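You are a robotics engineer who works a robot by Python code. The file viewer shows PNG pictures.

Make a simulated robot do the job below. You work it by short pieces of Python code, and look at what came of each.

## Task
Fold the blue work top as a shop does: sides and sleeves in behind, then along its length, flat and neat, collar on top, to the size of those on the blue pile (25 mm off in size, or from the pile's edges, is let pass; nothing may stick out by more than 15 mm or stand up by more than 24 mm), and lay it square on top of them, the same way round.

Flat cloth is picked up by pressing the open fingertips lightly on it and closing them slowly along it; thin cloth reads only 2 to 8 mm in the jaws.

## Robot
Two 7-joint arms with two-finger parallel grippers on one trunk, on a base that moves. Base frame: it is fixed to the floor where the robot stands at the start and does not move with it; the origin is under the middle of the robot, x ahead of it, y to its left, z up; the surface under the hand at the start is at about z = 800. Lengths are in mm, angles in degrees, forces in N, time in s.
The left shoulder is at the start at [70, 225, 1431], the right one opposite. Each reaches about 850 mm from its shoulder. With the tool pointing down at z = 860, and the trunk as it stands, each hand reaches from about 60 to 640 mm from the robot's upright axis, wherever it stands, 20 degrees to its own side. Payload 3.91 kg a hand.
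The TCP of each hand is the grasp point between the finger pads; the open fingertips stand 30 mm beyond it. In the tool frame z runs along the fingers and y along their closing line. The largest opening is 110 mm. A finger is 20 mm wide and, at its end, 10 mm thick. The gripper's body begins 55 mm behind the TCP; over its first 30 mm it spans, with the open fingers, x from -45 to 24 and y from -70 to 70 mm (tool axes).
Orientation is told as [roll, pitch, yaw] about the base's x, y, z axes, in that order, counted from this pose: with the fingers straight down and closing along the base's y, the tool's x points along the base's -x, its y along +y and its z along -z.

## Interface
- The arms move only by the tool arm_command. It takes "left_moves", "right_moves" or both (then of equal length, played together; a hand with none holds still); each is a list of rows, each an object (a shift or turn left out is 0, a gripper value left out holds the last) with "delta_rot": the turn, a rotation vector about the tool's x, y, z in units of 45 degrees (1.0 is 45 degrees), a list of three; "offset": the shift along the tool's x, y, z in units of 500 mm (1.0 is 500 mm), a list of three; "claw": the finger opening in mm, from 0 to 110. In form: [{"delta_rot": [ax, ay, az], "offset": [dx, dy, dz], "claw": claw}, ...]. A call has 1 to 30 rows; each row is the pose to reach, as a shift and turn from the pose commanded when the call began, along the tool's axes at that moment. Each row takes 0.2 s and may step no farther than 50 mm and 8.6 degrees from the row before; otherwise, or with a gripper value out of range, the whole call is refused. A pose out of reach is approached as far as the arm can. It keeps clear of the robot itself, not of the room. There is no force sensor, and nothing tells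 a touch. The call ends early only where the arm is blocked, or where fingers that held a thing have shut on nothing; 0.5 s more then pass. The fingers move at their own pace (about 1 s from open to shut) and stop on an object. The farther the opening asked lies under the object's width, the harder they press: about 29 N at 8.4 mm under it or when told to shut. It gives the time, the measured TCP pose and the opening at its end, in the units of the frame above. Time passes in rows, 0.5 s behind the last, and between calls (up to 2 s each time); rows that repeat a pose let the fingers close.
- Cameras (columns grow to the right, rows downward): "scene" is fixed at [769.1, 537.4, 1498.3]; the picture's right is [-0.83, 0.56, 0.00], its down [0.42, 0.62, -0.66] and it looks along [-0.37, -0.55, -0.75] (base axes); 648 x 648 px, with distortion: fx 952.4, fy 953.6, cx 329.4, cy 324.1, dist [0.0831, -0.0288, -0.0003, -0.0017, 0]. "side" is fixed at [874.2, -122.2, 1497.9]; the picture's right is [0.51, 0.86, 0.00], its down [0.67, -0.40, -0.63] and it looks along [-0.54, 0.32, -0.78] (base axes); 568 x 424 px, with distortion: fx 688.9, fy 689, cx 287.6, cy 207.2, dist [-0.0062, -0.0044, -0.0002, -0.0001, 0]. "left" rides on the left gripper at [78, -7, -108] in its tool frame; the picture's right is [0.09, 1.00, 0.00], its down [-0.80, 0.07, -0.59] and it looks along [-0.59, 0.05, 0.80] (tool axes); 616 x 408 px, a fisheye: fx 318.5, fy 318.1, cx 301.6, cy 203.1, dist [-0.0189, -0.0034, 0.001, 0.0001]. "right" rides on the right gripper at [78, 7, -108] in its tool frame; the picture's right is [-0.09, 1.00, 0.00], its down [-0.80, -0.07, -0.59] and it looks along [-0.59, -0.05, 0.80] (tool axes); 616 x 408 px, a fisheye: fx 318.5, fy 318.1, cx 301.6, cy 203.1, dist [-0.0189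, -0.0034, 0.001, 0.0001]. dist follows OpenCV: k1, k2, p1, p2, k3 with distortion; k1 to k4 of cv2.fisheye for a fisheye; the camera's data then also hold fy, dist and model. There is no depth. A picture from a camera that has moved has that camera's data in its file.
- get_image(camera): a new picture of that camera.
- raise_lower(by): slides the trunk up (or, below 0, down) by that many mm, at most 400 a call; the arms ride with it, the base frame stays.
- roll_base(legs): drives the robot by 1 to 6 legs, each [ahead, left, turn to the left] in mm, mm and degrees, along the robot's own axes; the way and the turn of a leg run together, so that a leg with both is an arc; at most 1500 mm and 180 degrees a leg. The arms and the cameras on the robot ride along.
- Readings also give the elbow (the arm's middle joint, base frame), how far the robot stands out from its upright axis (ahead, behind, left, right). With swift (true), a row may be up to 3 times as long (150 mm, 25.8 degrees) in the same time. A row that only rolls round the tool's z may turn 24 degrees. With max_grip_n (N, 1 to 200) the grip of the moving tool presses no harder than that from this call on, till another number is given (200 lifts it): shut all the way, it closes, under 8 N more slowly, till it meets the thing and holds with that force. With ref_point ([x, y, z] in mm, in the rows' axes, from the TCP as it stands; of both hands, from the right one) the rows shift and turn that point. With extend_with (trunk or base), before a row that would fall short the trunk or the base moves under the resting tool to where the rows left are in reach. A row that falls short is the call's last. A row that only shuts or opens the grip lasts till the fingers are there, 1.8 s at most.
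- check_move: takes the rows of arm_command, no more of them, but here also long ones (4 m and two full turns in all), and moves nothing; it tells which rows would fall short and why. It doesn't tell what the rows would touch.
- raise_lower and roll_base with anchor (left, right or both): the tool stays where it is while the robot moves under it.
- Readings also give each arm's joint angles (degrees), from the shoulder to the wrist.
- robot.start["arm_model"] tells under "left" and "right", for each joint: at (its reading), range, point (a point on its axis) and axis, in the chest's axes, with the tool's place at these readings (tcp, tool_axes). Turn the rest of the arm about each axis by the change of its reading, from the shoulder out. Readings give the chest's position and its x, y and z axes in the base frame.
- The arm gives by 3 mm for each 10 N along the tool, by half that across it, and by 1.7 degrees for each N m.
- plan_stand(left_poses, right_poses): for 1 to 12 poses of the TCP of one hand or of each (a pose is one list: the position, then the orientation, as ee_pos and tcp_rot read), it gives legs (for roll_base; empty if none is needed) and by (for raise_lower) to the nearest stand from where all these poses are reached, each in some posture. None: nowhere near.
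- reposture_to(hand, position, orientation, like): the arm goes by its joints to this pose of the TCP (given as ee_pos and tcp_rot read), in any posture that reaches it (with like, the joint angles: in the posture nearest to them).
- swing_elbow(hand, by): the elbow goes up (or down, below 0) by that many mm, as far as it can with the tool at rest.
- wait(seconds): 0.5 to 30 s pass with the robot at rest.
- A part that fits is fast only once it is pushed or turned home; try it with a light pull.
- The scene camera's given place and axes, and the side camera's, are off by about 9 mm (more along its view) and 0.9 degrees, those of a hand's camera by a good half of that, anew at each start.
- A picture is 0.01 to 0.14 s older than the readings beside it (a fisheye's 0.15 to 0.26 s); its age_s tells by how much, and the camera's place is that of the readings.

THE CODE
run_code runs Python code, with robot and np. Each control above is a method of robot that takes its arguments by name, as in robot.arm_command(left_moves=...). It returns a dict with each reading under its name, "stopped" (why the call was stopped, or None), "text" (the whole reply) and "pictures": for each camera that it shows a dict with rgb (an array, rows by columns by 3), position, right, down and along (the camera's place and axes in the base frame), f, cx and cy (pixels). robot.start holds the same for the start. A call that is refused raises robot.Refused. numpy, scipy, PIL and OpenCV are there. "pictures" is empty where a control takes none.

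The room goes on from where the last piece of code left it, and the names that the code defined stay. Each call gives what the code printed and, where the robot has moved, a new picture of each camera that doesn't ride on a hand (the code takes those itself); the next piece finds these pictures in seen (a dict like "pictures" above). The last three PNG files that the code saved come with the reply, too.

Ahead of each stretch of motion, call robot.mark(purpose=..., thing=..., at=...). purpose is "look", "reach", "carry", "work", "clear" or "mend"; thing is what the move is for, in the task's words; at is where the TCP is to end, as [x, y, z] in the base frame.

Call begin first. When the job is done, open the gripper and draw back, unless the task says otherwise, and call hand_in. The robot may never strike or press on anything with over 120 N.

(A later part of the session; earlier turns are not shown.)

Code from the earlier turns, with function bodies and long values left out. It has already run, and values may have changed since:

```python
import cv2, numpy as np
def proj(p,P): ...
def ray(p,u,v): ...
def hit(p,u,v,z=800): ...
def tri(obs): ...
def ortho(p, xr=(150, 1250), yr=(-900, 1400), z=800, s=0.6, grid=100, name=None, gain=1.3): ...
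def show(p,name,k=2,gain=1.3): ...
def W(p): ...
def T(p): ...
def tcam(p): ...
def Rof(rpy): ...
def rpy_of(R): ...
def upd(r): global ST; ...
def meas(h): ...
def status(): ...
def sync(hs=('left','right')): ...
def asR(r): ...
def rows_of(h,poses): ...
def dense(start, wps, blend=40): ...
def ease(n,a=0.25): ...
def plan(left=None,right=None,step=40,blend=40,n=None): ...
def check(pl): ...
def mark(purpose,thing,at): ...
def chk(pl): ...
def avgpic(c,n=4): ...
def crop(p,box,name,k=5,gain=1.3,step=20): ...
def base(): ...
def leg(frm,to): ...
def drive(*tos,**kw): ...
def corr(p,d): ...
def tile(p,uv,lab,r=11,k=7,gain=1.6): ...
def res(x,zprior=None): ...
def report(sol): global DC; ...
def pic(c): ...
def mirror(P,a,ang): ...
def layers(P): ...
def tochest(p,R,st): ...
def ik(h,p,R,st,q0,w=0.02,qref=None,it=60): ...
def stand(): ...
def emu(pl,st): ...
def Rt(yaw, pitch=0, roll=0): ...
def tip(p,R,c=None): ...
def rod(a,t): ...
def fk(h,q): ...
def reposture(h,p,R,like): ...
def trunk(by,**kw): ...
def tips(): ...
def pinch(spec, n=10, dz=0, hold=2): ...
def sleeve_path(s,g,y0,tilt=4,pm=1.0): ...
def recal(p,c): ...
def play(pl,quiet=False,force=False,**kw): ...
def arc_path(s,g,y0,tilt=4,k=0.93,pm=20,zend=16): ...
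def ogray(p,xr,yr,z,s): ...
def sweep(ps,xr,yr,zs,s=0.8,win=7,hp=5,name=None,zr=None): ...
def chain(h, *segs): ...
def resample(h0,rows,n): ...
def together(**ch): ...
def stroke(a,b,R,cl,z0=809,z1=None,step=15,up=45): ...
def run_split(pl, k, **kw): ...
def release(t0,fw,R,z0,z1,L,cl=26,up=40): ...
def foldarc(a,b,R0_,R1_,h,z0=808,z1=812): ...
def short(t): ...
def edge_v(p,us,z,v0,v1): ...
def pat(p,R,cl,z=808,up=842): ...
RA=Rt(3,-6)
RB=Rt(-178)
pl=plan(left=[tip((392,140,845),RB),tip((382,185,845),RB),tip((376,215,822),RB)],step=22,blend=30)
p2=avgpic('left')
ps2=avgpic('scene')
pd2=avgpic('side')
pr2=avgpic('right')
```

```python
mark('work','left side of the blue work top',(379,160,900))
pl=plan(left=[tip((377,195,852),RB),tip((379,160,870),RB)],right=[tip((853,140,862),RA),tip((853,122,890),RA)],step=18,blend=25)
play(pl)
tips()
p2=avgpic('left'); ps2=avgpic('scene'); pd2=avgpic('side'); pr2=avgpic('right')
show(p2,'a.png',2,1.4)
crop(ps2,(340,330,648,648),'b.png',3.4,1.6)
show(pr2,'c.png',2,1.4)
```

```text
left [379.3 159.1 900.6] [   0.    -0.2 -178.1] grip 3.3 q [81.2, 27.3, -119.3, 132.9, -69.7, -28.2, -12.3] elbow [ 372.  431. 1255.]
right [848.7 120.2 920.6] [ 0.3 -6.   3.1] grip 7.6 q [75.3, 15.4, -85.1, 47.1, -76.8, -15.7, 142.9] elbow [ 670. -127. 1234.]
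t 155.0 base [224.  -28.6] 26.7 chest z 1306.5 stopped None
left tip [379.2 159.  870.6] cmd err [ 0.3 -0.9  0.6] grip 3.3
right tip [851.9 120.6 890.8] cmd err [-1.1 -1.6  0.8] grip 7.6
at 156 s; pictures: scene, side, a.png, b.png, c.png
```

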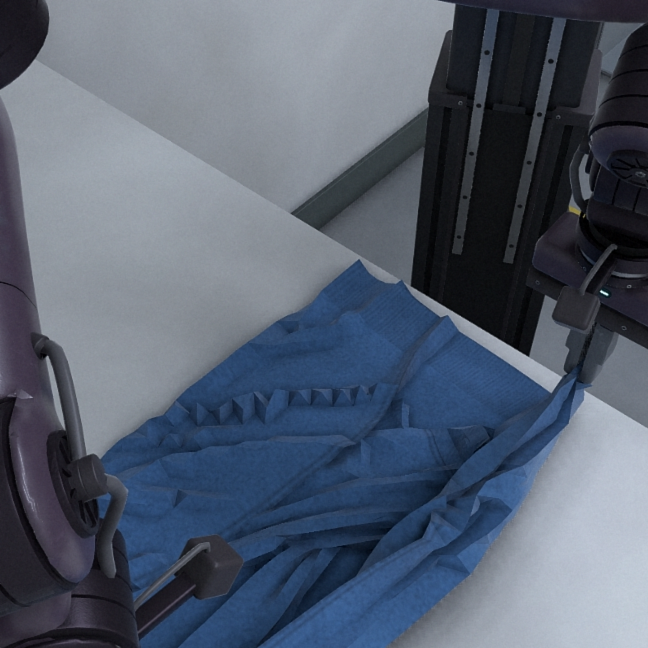

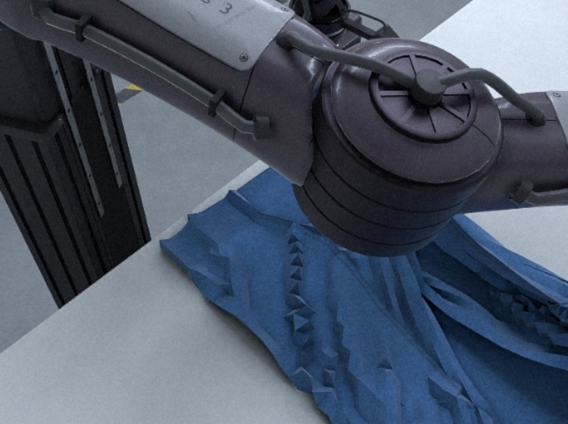

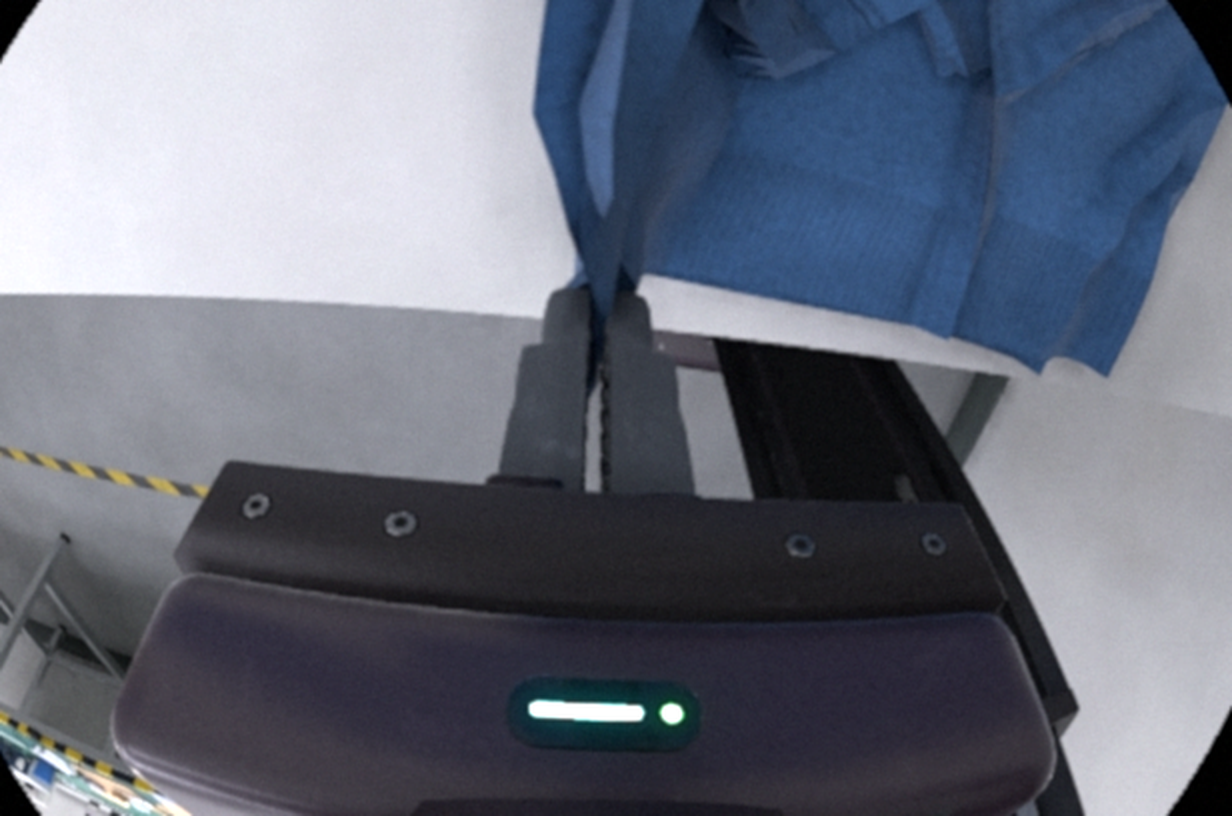

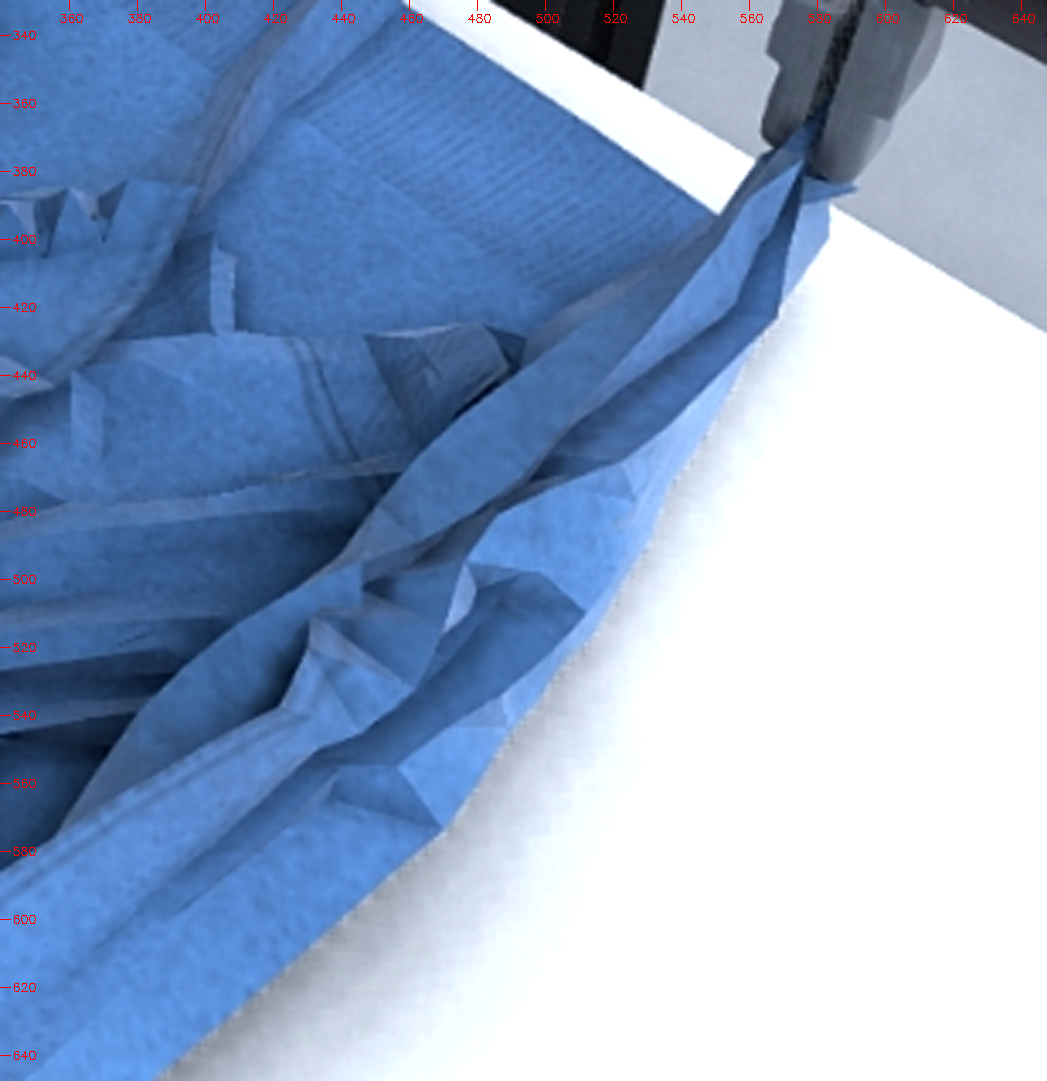

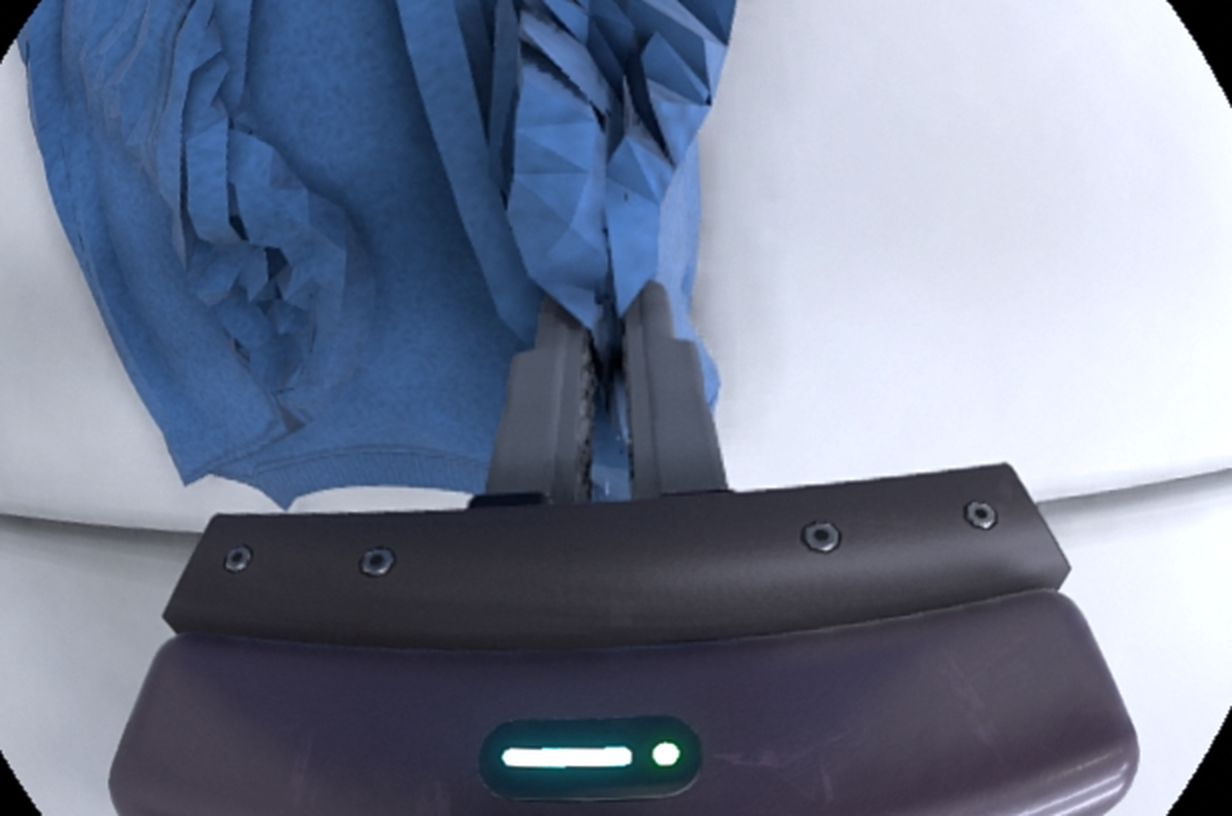

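```python
ortho(ps2,(330,750),(-150,260),806,2.3,50,'a.png',1.5)
crop(p2,(240,0,420,200),'b.png',5,1.7)
print(tri([(ps2,568,422),(p2,267,54)]))
print(tri([(ps2,592,385),(p2,286,140)]))
print(tri([(ps2,556,417),(p2,292,50)]))
for px in [(583,398),(545,458),(512,510),(470,574),(420,618),(386,646)]:
    print(px,hit(ps2,*px,806),hit(ps2,*px,820))
crop(pd2,(380,160,568,400),'c.png',4.3,1.6)
```

```text
(array([434.51315593, 180.17908962, 877.30274087]), [array([-2.1, -0.1]), array([-3.4,  1.6])])
(array([387.12354414, 171.09340369, 868.75842243]), [array([-7. ,  0.7]), array([-9. ,  5.9])])
(array([437.41274415, 170.37229727, 878.5366534 ]), [array([-2.7, -0.5]), array([-4.8,  1.6])])
(583, 398) [350.4262539  161.85506311 806.        ] [361.28033226 165.07854448 820.        ]
(545, 458) [426.11373514 170.21639114 806.        ] [435.42302872 173.26921744 820.        ]
(512, 510) [486.05805455 176.66478169 806.        ] [494.14388197 179.58599607 820.        ]
(470, 574) [554.08604261 182.94735011 806.        ] [560.78341585 185.74033699 820.        ]
(420, 618) [607.43369335 174.90665779 806.        ] [613.04223873 177.86375555 820.        ]
(386, 646) [640.6048091  168.78447384 806.        ] [645.53633057 171.86652564 820.        ]
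at 156 s; pictures: a.png, b.png, c.png
```

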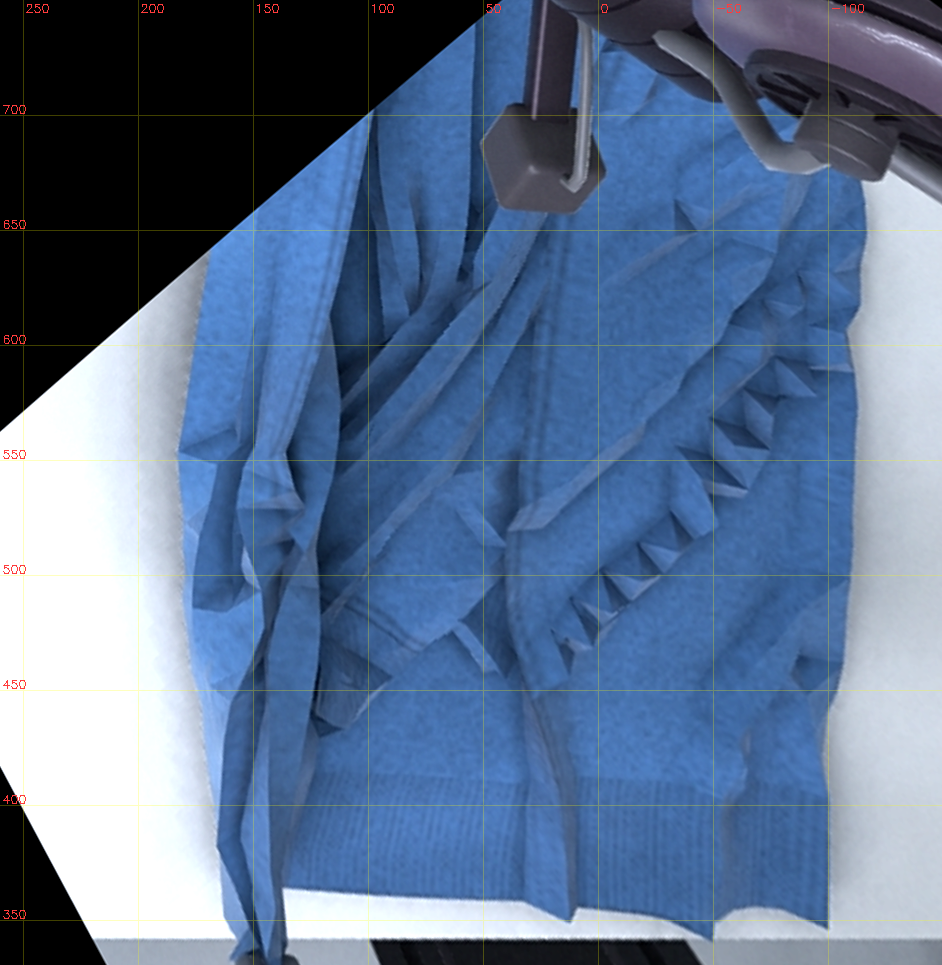

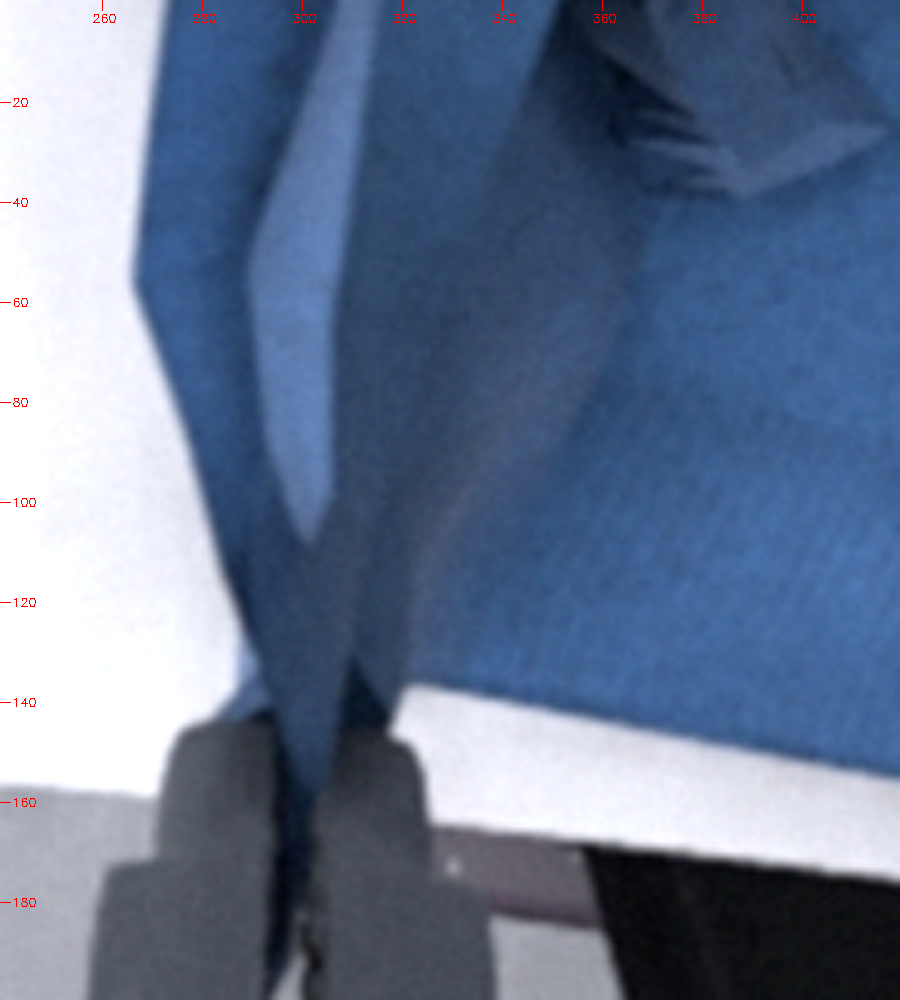

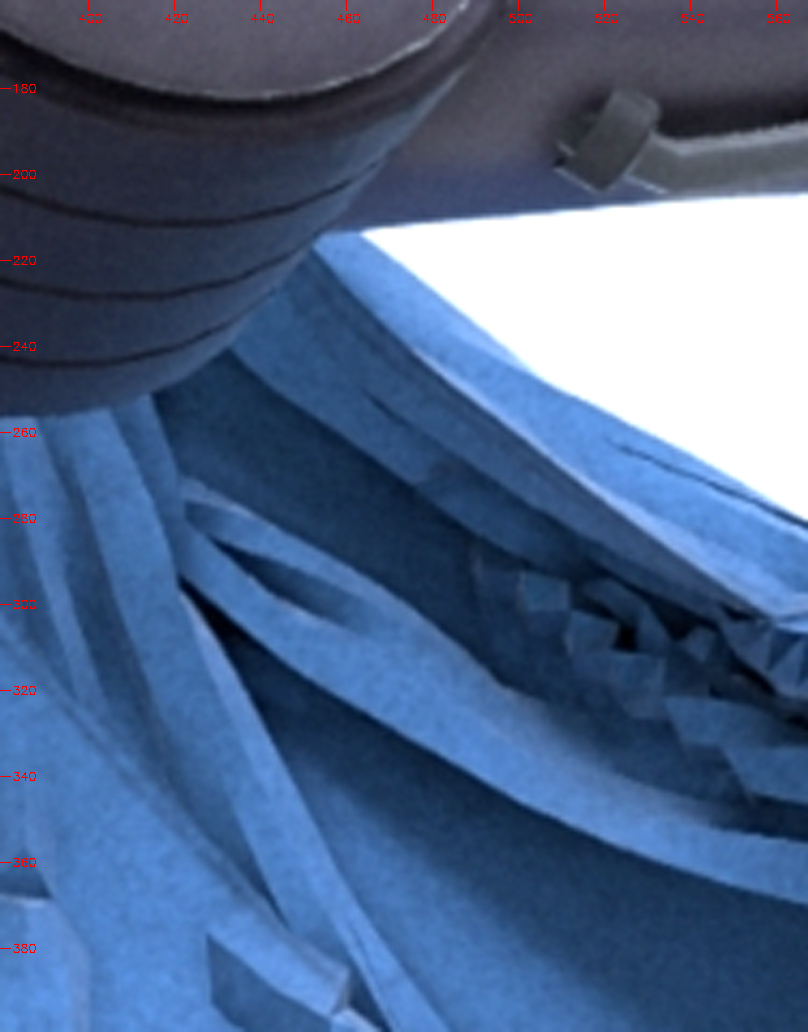

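```python
mark('work','left side of the blue work top',(376,108,850))
RE=Rt(3,-6,38)
pl=plan(left=[tip((377,130,858),RB),tip((376,108,820),RB)],right=[tip((852,96,876),Rt(3,-6,20)),tip((851,80,832),RE)],step=14,blend=25)
print(chk(pl))
play(pl)
tips()
p2=avgpic('left'); ps2=avgpic('scene'); pd2=avgpic('side'); pr2=avgpic('right')
ortho(ps2,(330,750),(-150,260),806,2.3,50,'a.png',1.5)
ortho(pr2,(720,1080),(-180,280),806,2.2,50,'b.png',1.5)
show(pr2,'c.png',2,1.4)
```

```text
every row is in reach
left [375.9 106.3 850.4] [ 0.000e+00 -1.000e-01 -1.781e+02] grip 3.3 q [71.7, 15.1, -121.6, 122.3, -67.5, -34.1, -9.5] elbow [ 405.  380. 1205.]
right [848.9  58.6 856.9] [38.  -6.   2.8] grip 7.3 q [52.9, 44.5, -74.6, 68.5, -40.8, 7.6, 125.5] elbow [ 641. -293. 1174.]
t 160.0 base [224.  -28.6] 26.7 chest z 1307.2 stopped None
left tip [375.9 106.3 820.4] cmd err [-0.1 -1.7  0.4] grip 3.3
right tip [850.5  77.2 833.4] cmd err [-0.6 -2.8  1.4] grip 7.3
at 160 s; pictures: scene, side, a.png, b.png, c.png
```

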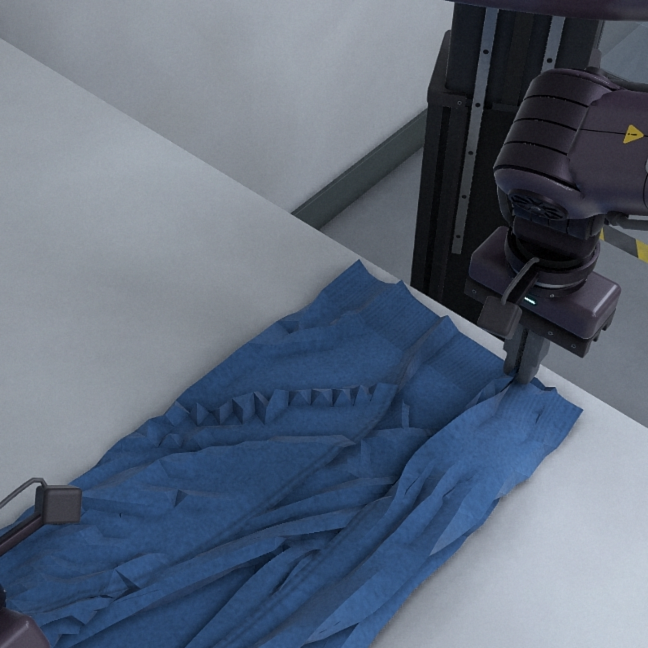

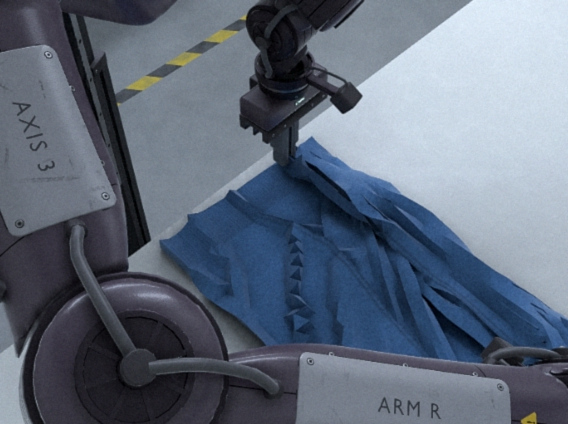

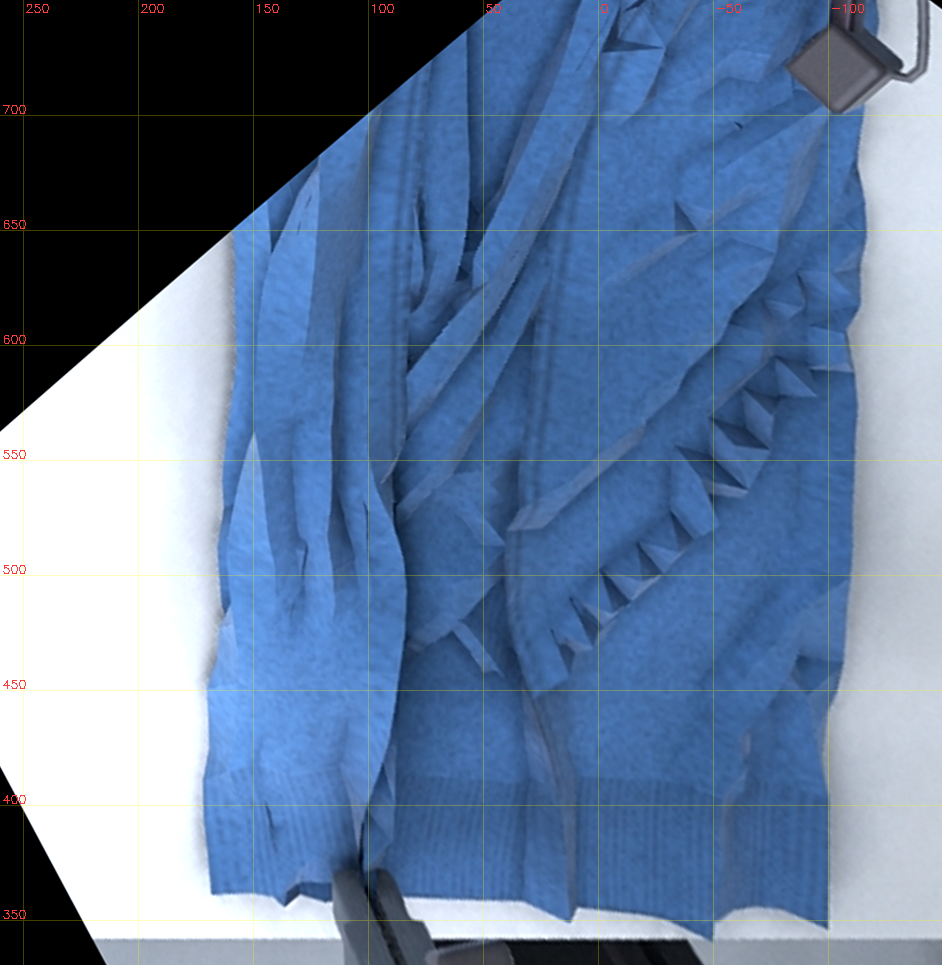

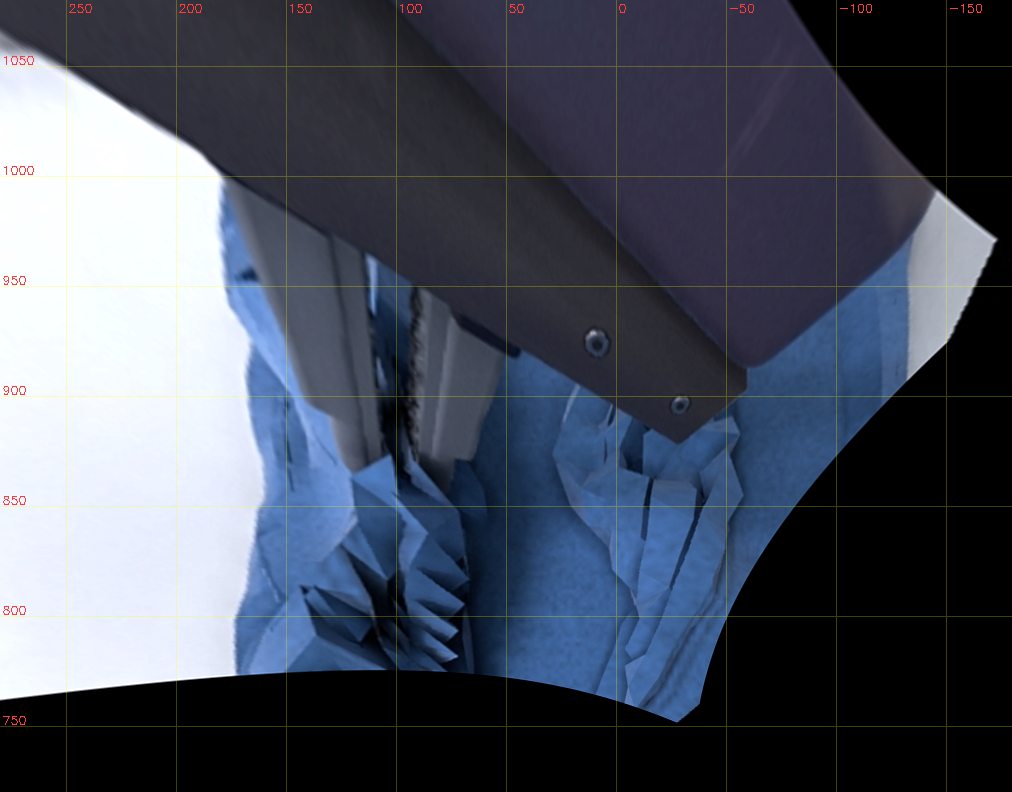

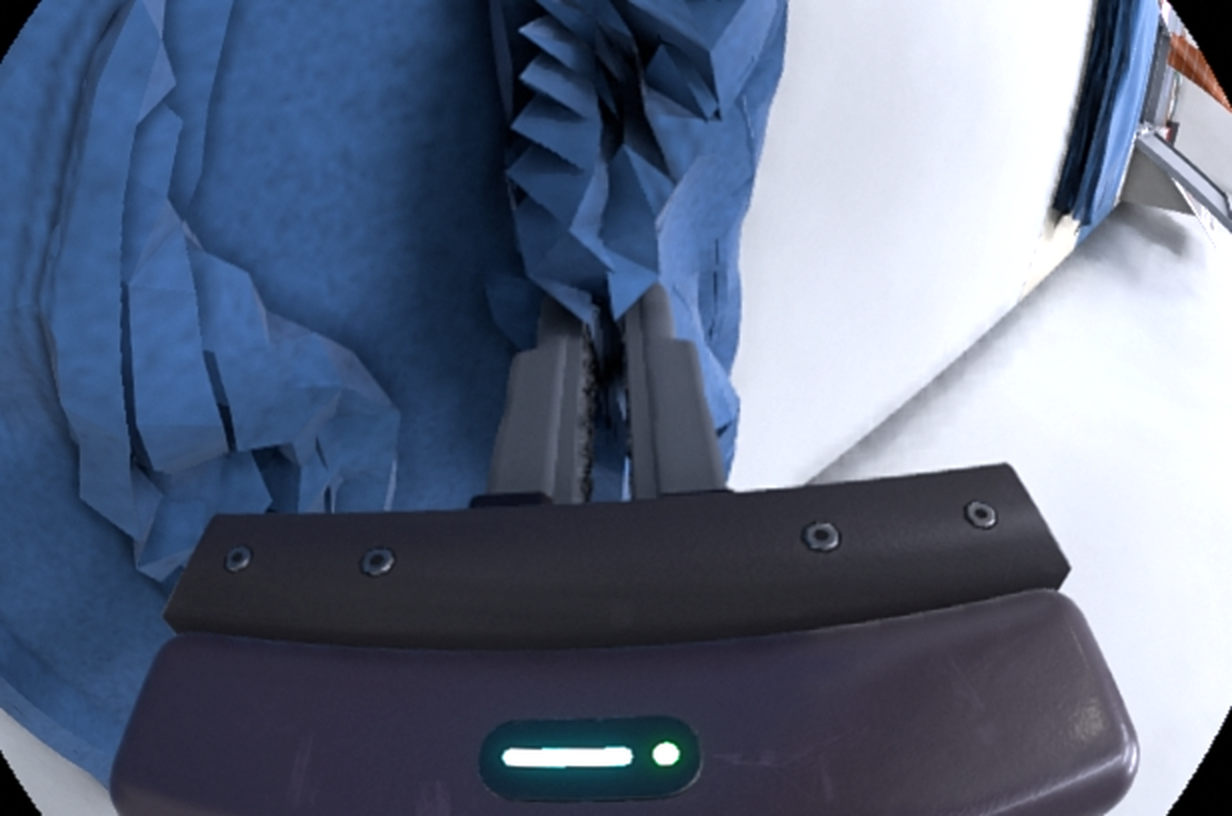

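```python
mark('clear','left side of the blue work top',(520,90,915))
pl=together(left=chain('left',('go',[tip((376,108,816),RB,14),tip((374,108,817),RB,30)],3),('go',[tip((372,106,850),RB,34),tip((440,98,880),RB,36),tip((520,90,885),RB,36)],35,30)))
print(chk(pl))
play(pl)
tips()
p2=avgpic('left'); ps2=avgpic('scene'); pd2=avgpic('side'); pr2=avgpic('right')
ortho(ps2,(330,750),(-150,260),806,2.3,50,'a.png',1.5)
show(p2,'b.png',2,1.4)
crop(pd2,(230,100,568,360),'c.png',3.4,1.6)
```

```text
every row is in reach
left [519.6  88.5 915.1] [-3.000e-01 -1.000e-01 -1.781e+02] grip 34.6 q [85.1, 6.2, -110.4, 106.7, -71.5, -10.8, -15.1] elbow [ 446.  348. 1274.]
right [848.5  58.4 856.5] [38.  -6.   2.8] grip 7.3 q [52.8, 44.7, -74.5, 68.8, -40.9, 7.4, 125.6] elbow [ 641. -294. 1174.]
t 163.1 base [224.  -28.6] 26.7 chest z 1306.6 stopped None
left tip [519.6  88.7 885.1] cmd err [-0.4 -1.5  0.1] grip 34.6
right tip [850.1  76.9 833. ] cmd err [-1.  -3.1  1. ] grip 7.3
at 163 s; pictures: scene, side, a.png, b.png, c.png
```

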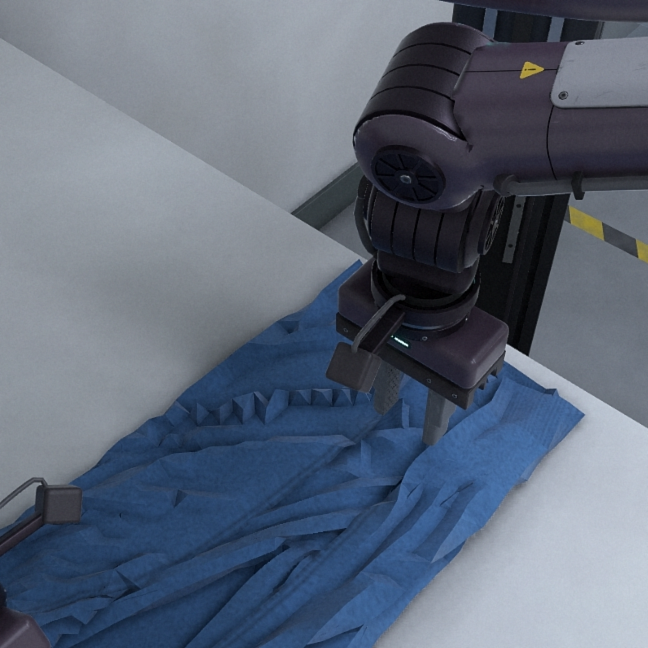

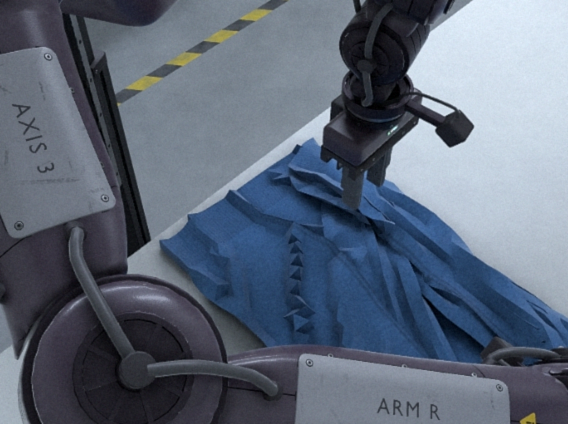

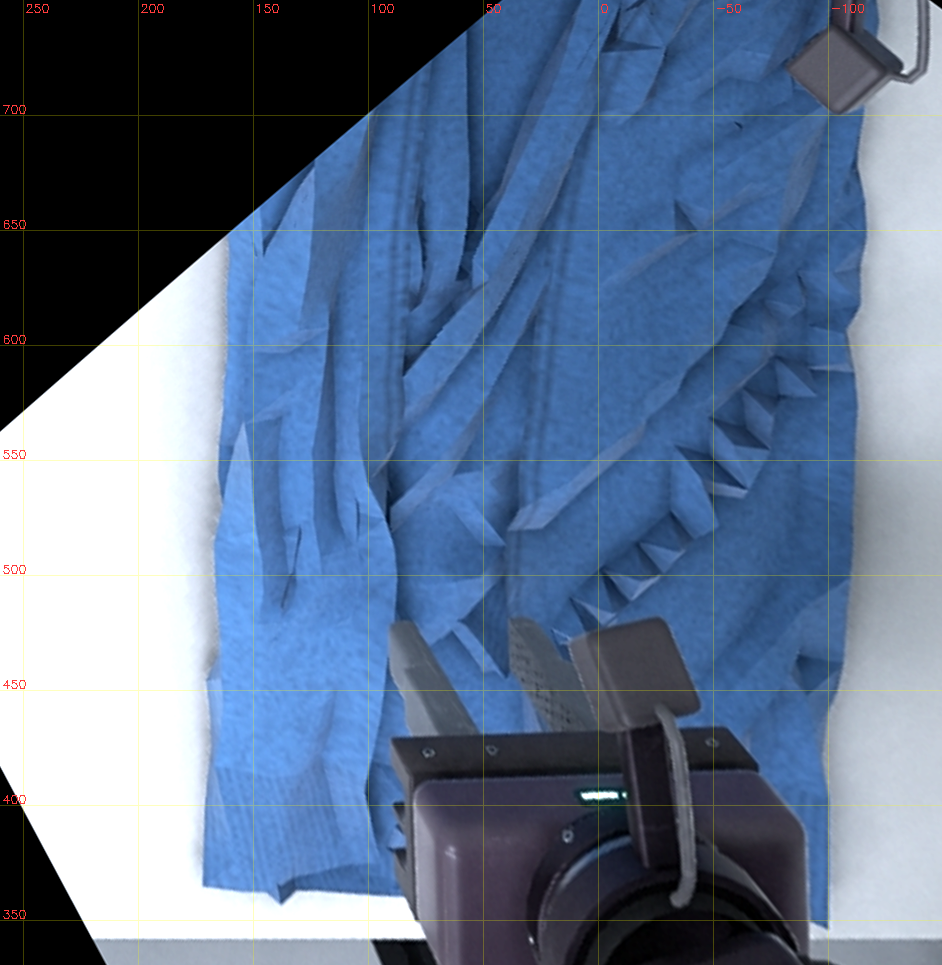

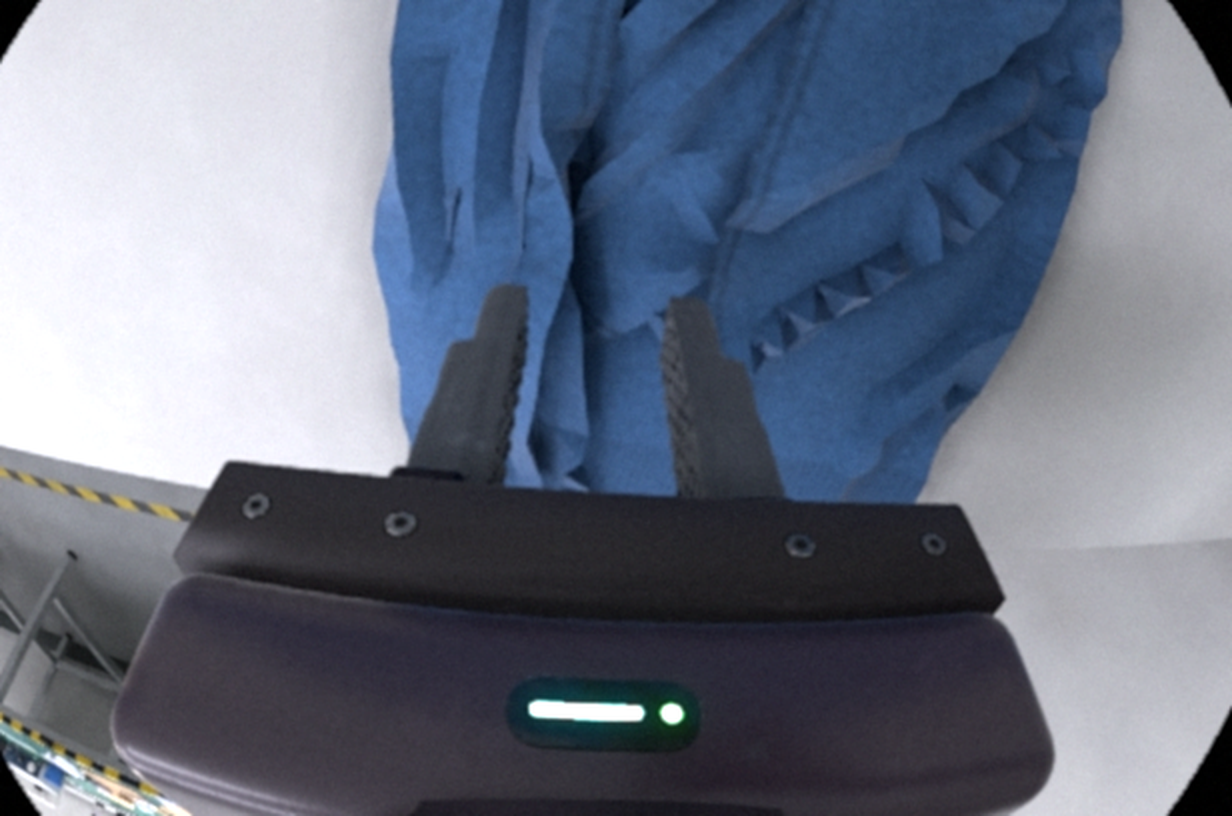

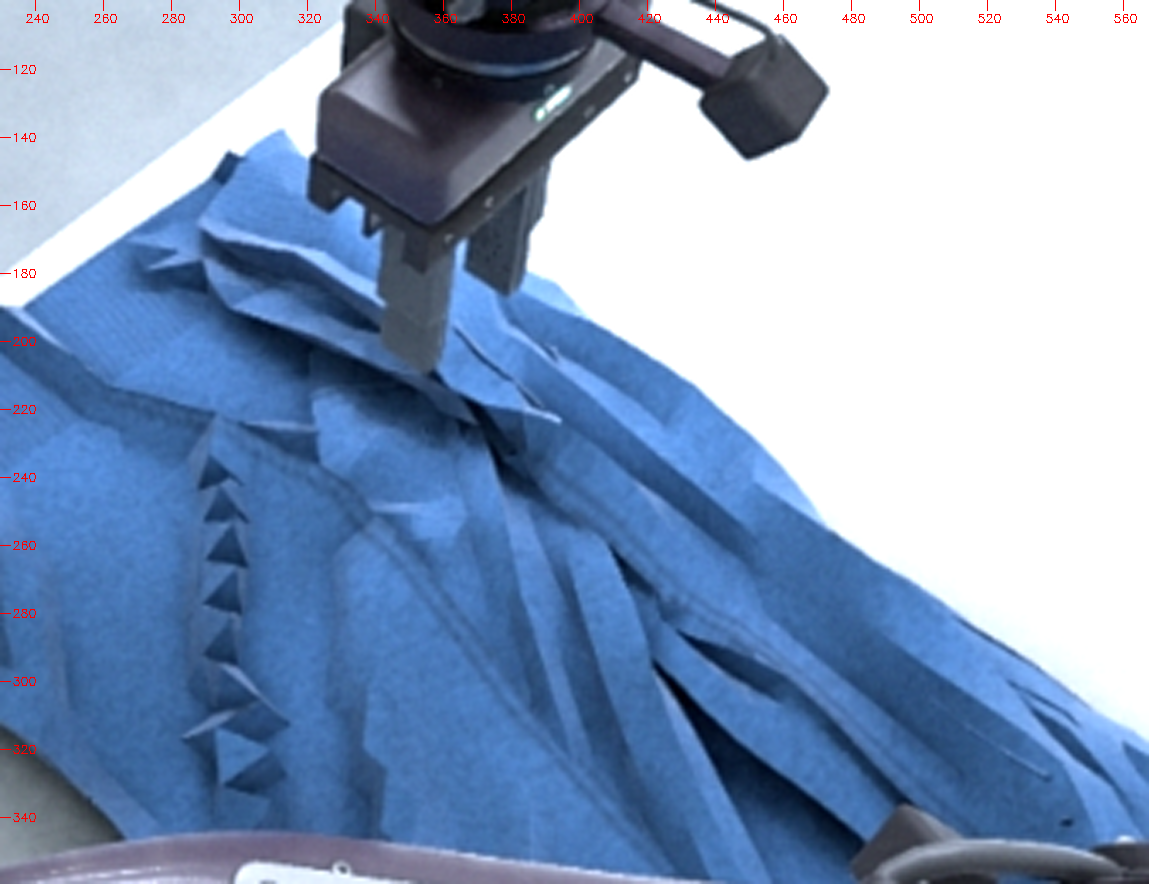

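```python
r=sweep([ps2,pd2],(350,720),(-130,190),np.arange(798,860,1.0),s=2.6,win=9,hp=7,name='a.png')
ortho(pd2,(330,800),(-150,260),820,2.2,50,'b.png',1.5)
ortho(ps2,(330,800),(-150,260),820,2.2,50,'c.png',1.5)
print(type(r), getattr(r,'shape',None))
```

```text
<class 'tuple'> None
at 163 s; pictures: a.png, b.png, c.png
```

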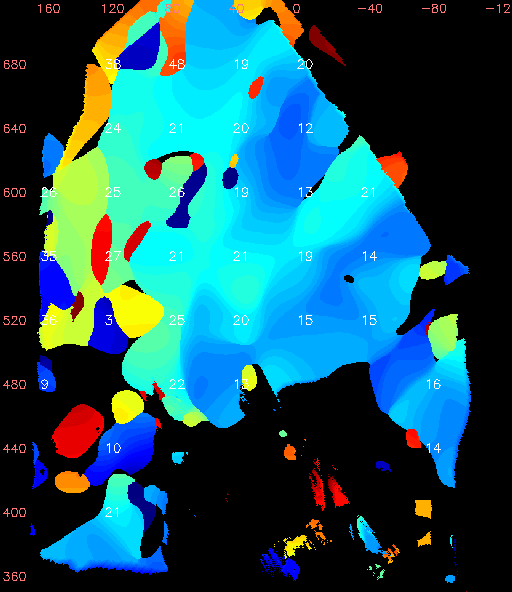

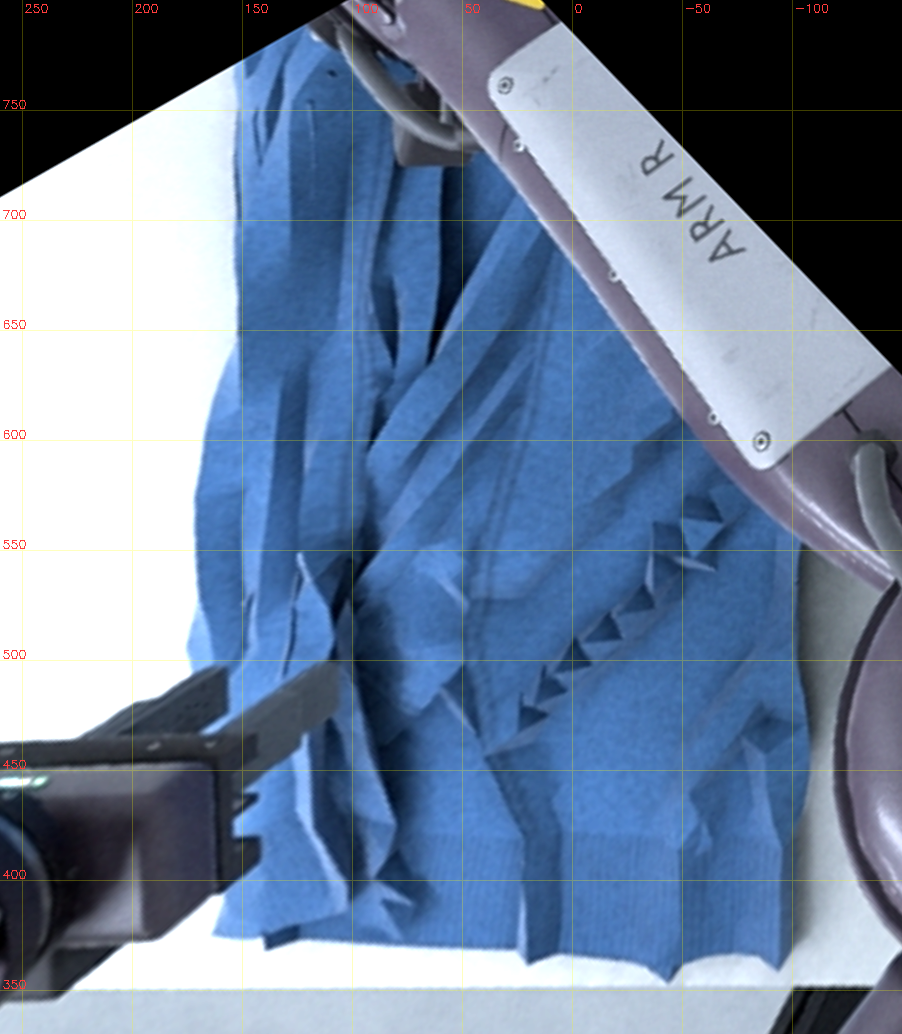

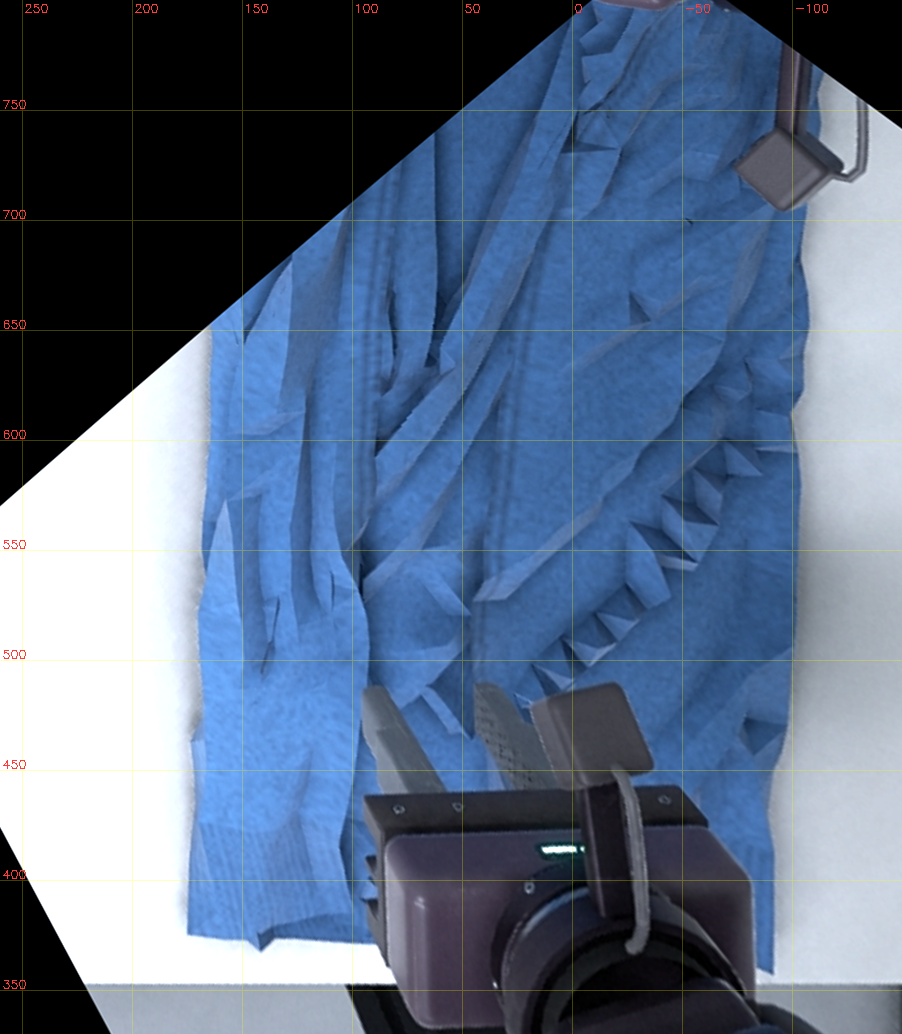

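```python
mark('reach','left side seam of the blue work top',(605,100,848))
pl=plan(left=[tip((570,97,872),RB,35),tip((605,100.5,850),RB,35),tip((605,100.5,817.5),RB,35)],step=22,blend=20)
print(chk(pl))
play(pl,quiet=True)
p1=avgpic('left')
pl=pinch({'left':+1},n=8,hold=2)
play(pl)
tips()
p2=avgpic('left'); ps2=avgpic('scene'); pd2=avgpic('side')
crop(p1,(180,0,440,220),'a.png',4,1.5)
crop(p2,(180,0,440,220),'b.png',4,1.5)
crop(pd2,(280,140,568,360),'c.png',3.6,1.6)
```

```text
every row is in reach
left [605.3  84.1 847.6] [-4.000e-01  1.000e-01 -1.781e+02] grip 1.9 q [78.6, -3.7, -114.9, 78.8, -64.4, -7.2, -31.3] elbow [ 462.  299. 1240.]
right [848.5  58.5 856.5] [38.  -6.   2.8] grip 7.3 q [52.8, 44.7, -74.5, 68.9, -40.9, 7.4, 125.6] elbow [ 641. -294. 1174.]
t 167.8 base [224.  -28.6] 26.7 chest z 1306.6 stopped None
left tip [605.3  84.3 817.6] cmd err [-0.2 -1.4  0.1] grip 1.9
right tip [850.1  77.  833. ] cmd err [-1. -3.  1.] grip 7.3
at 168 s; pictures: scene, side, a.png, b.png, c.png
```

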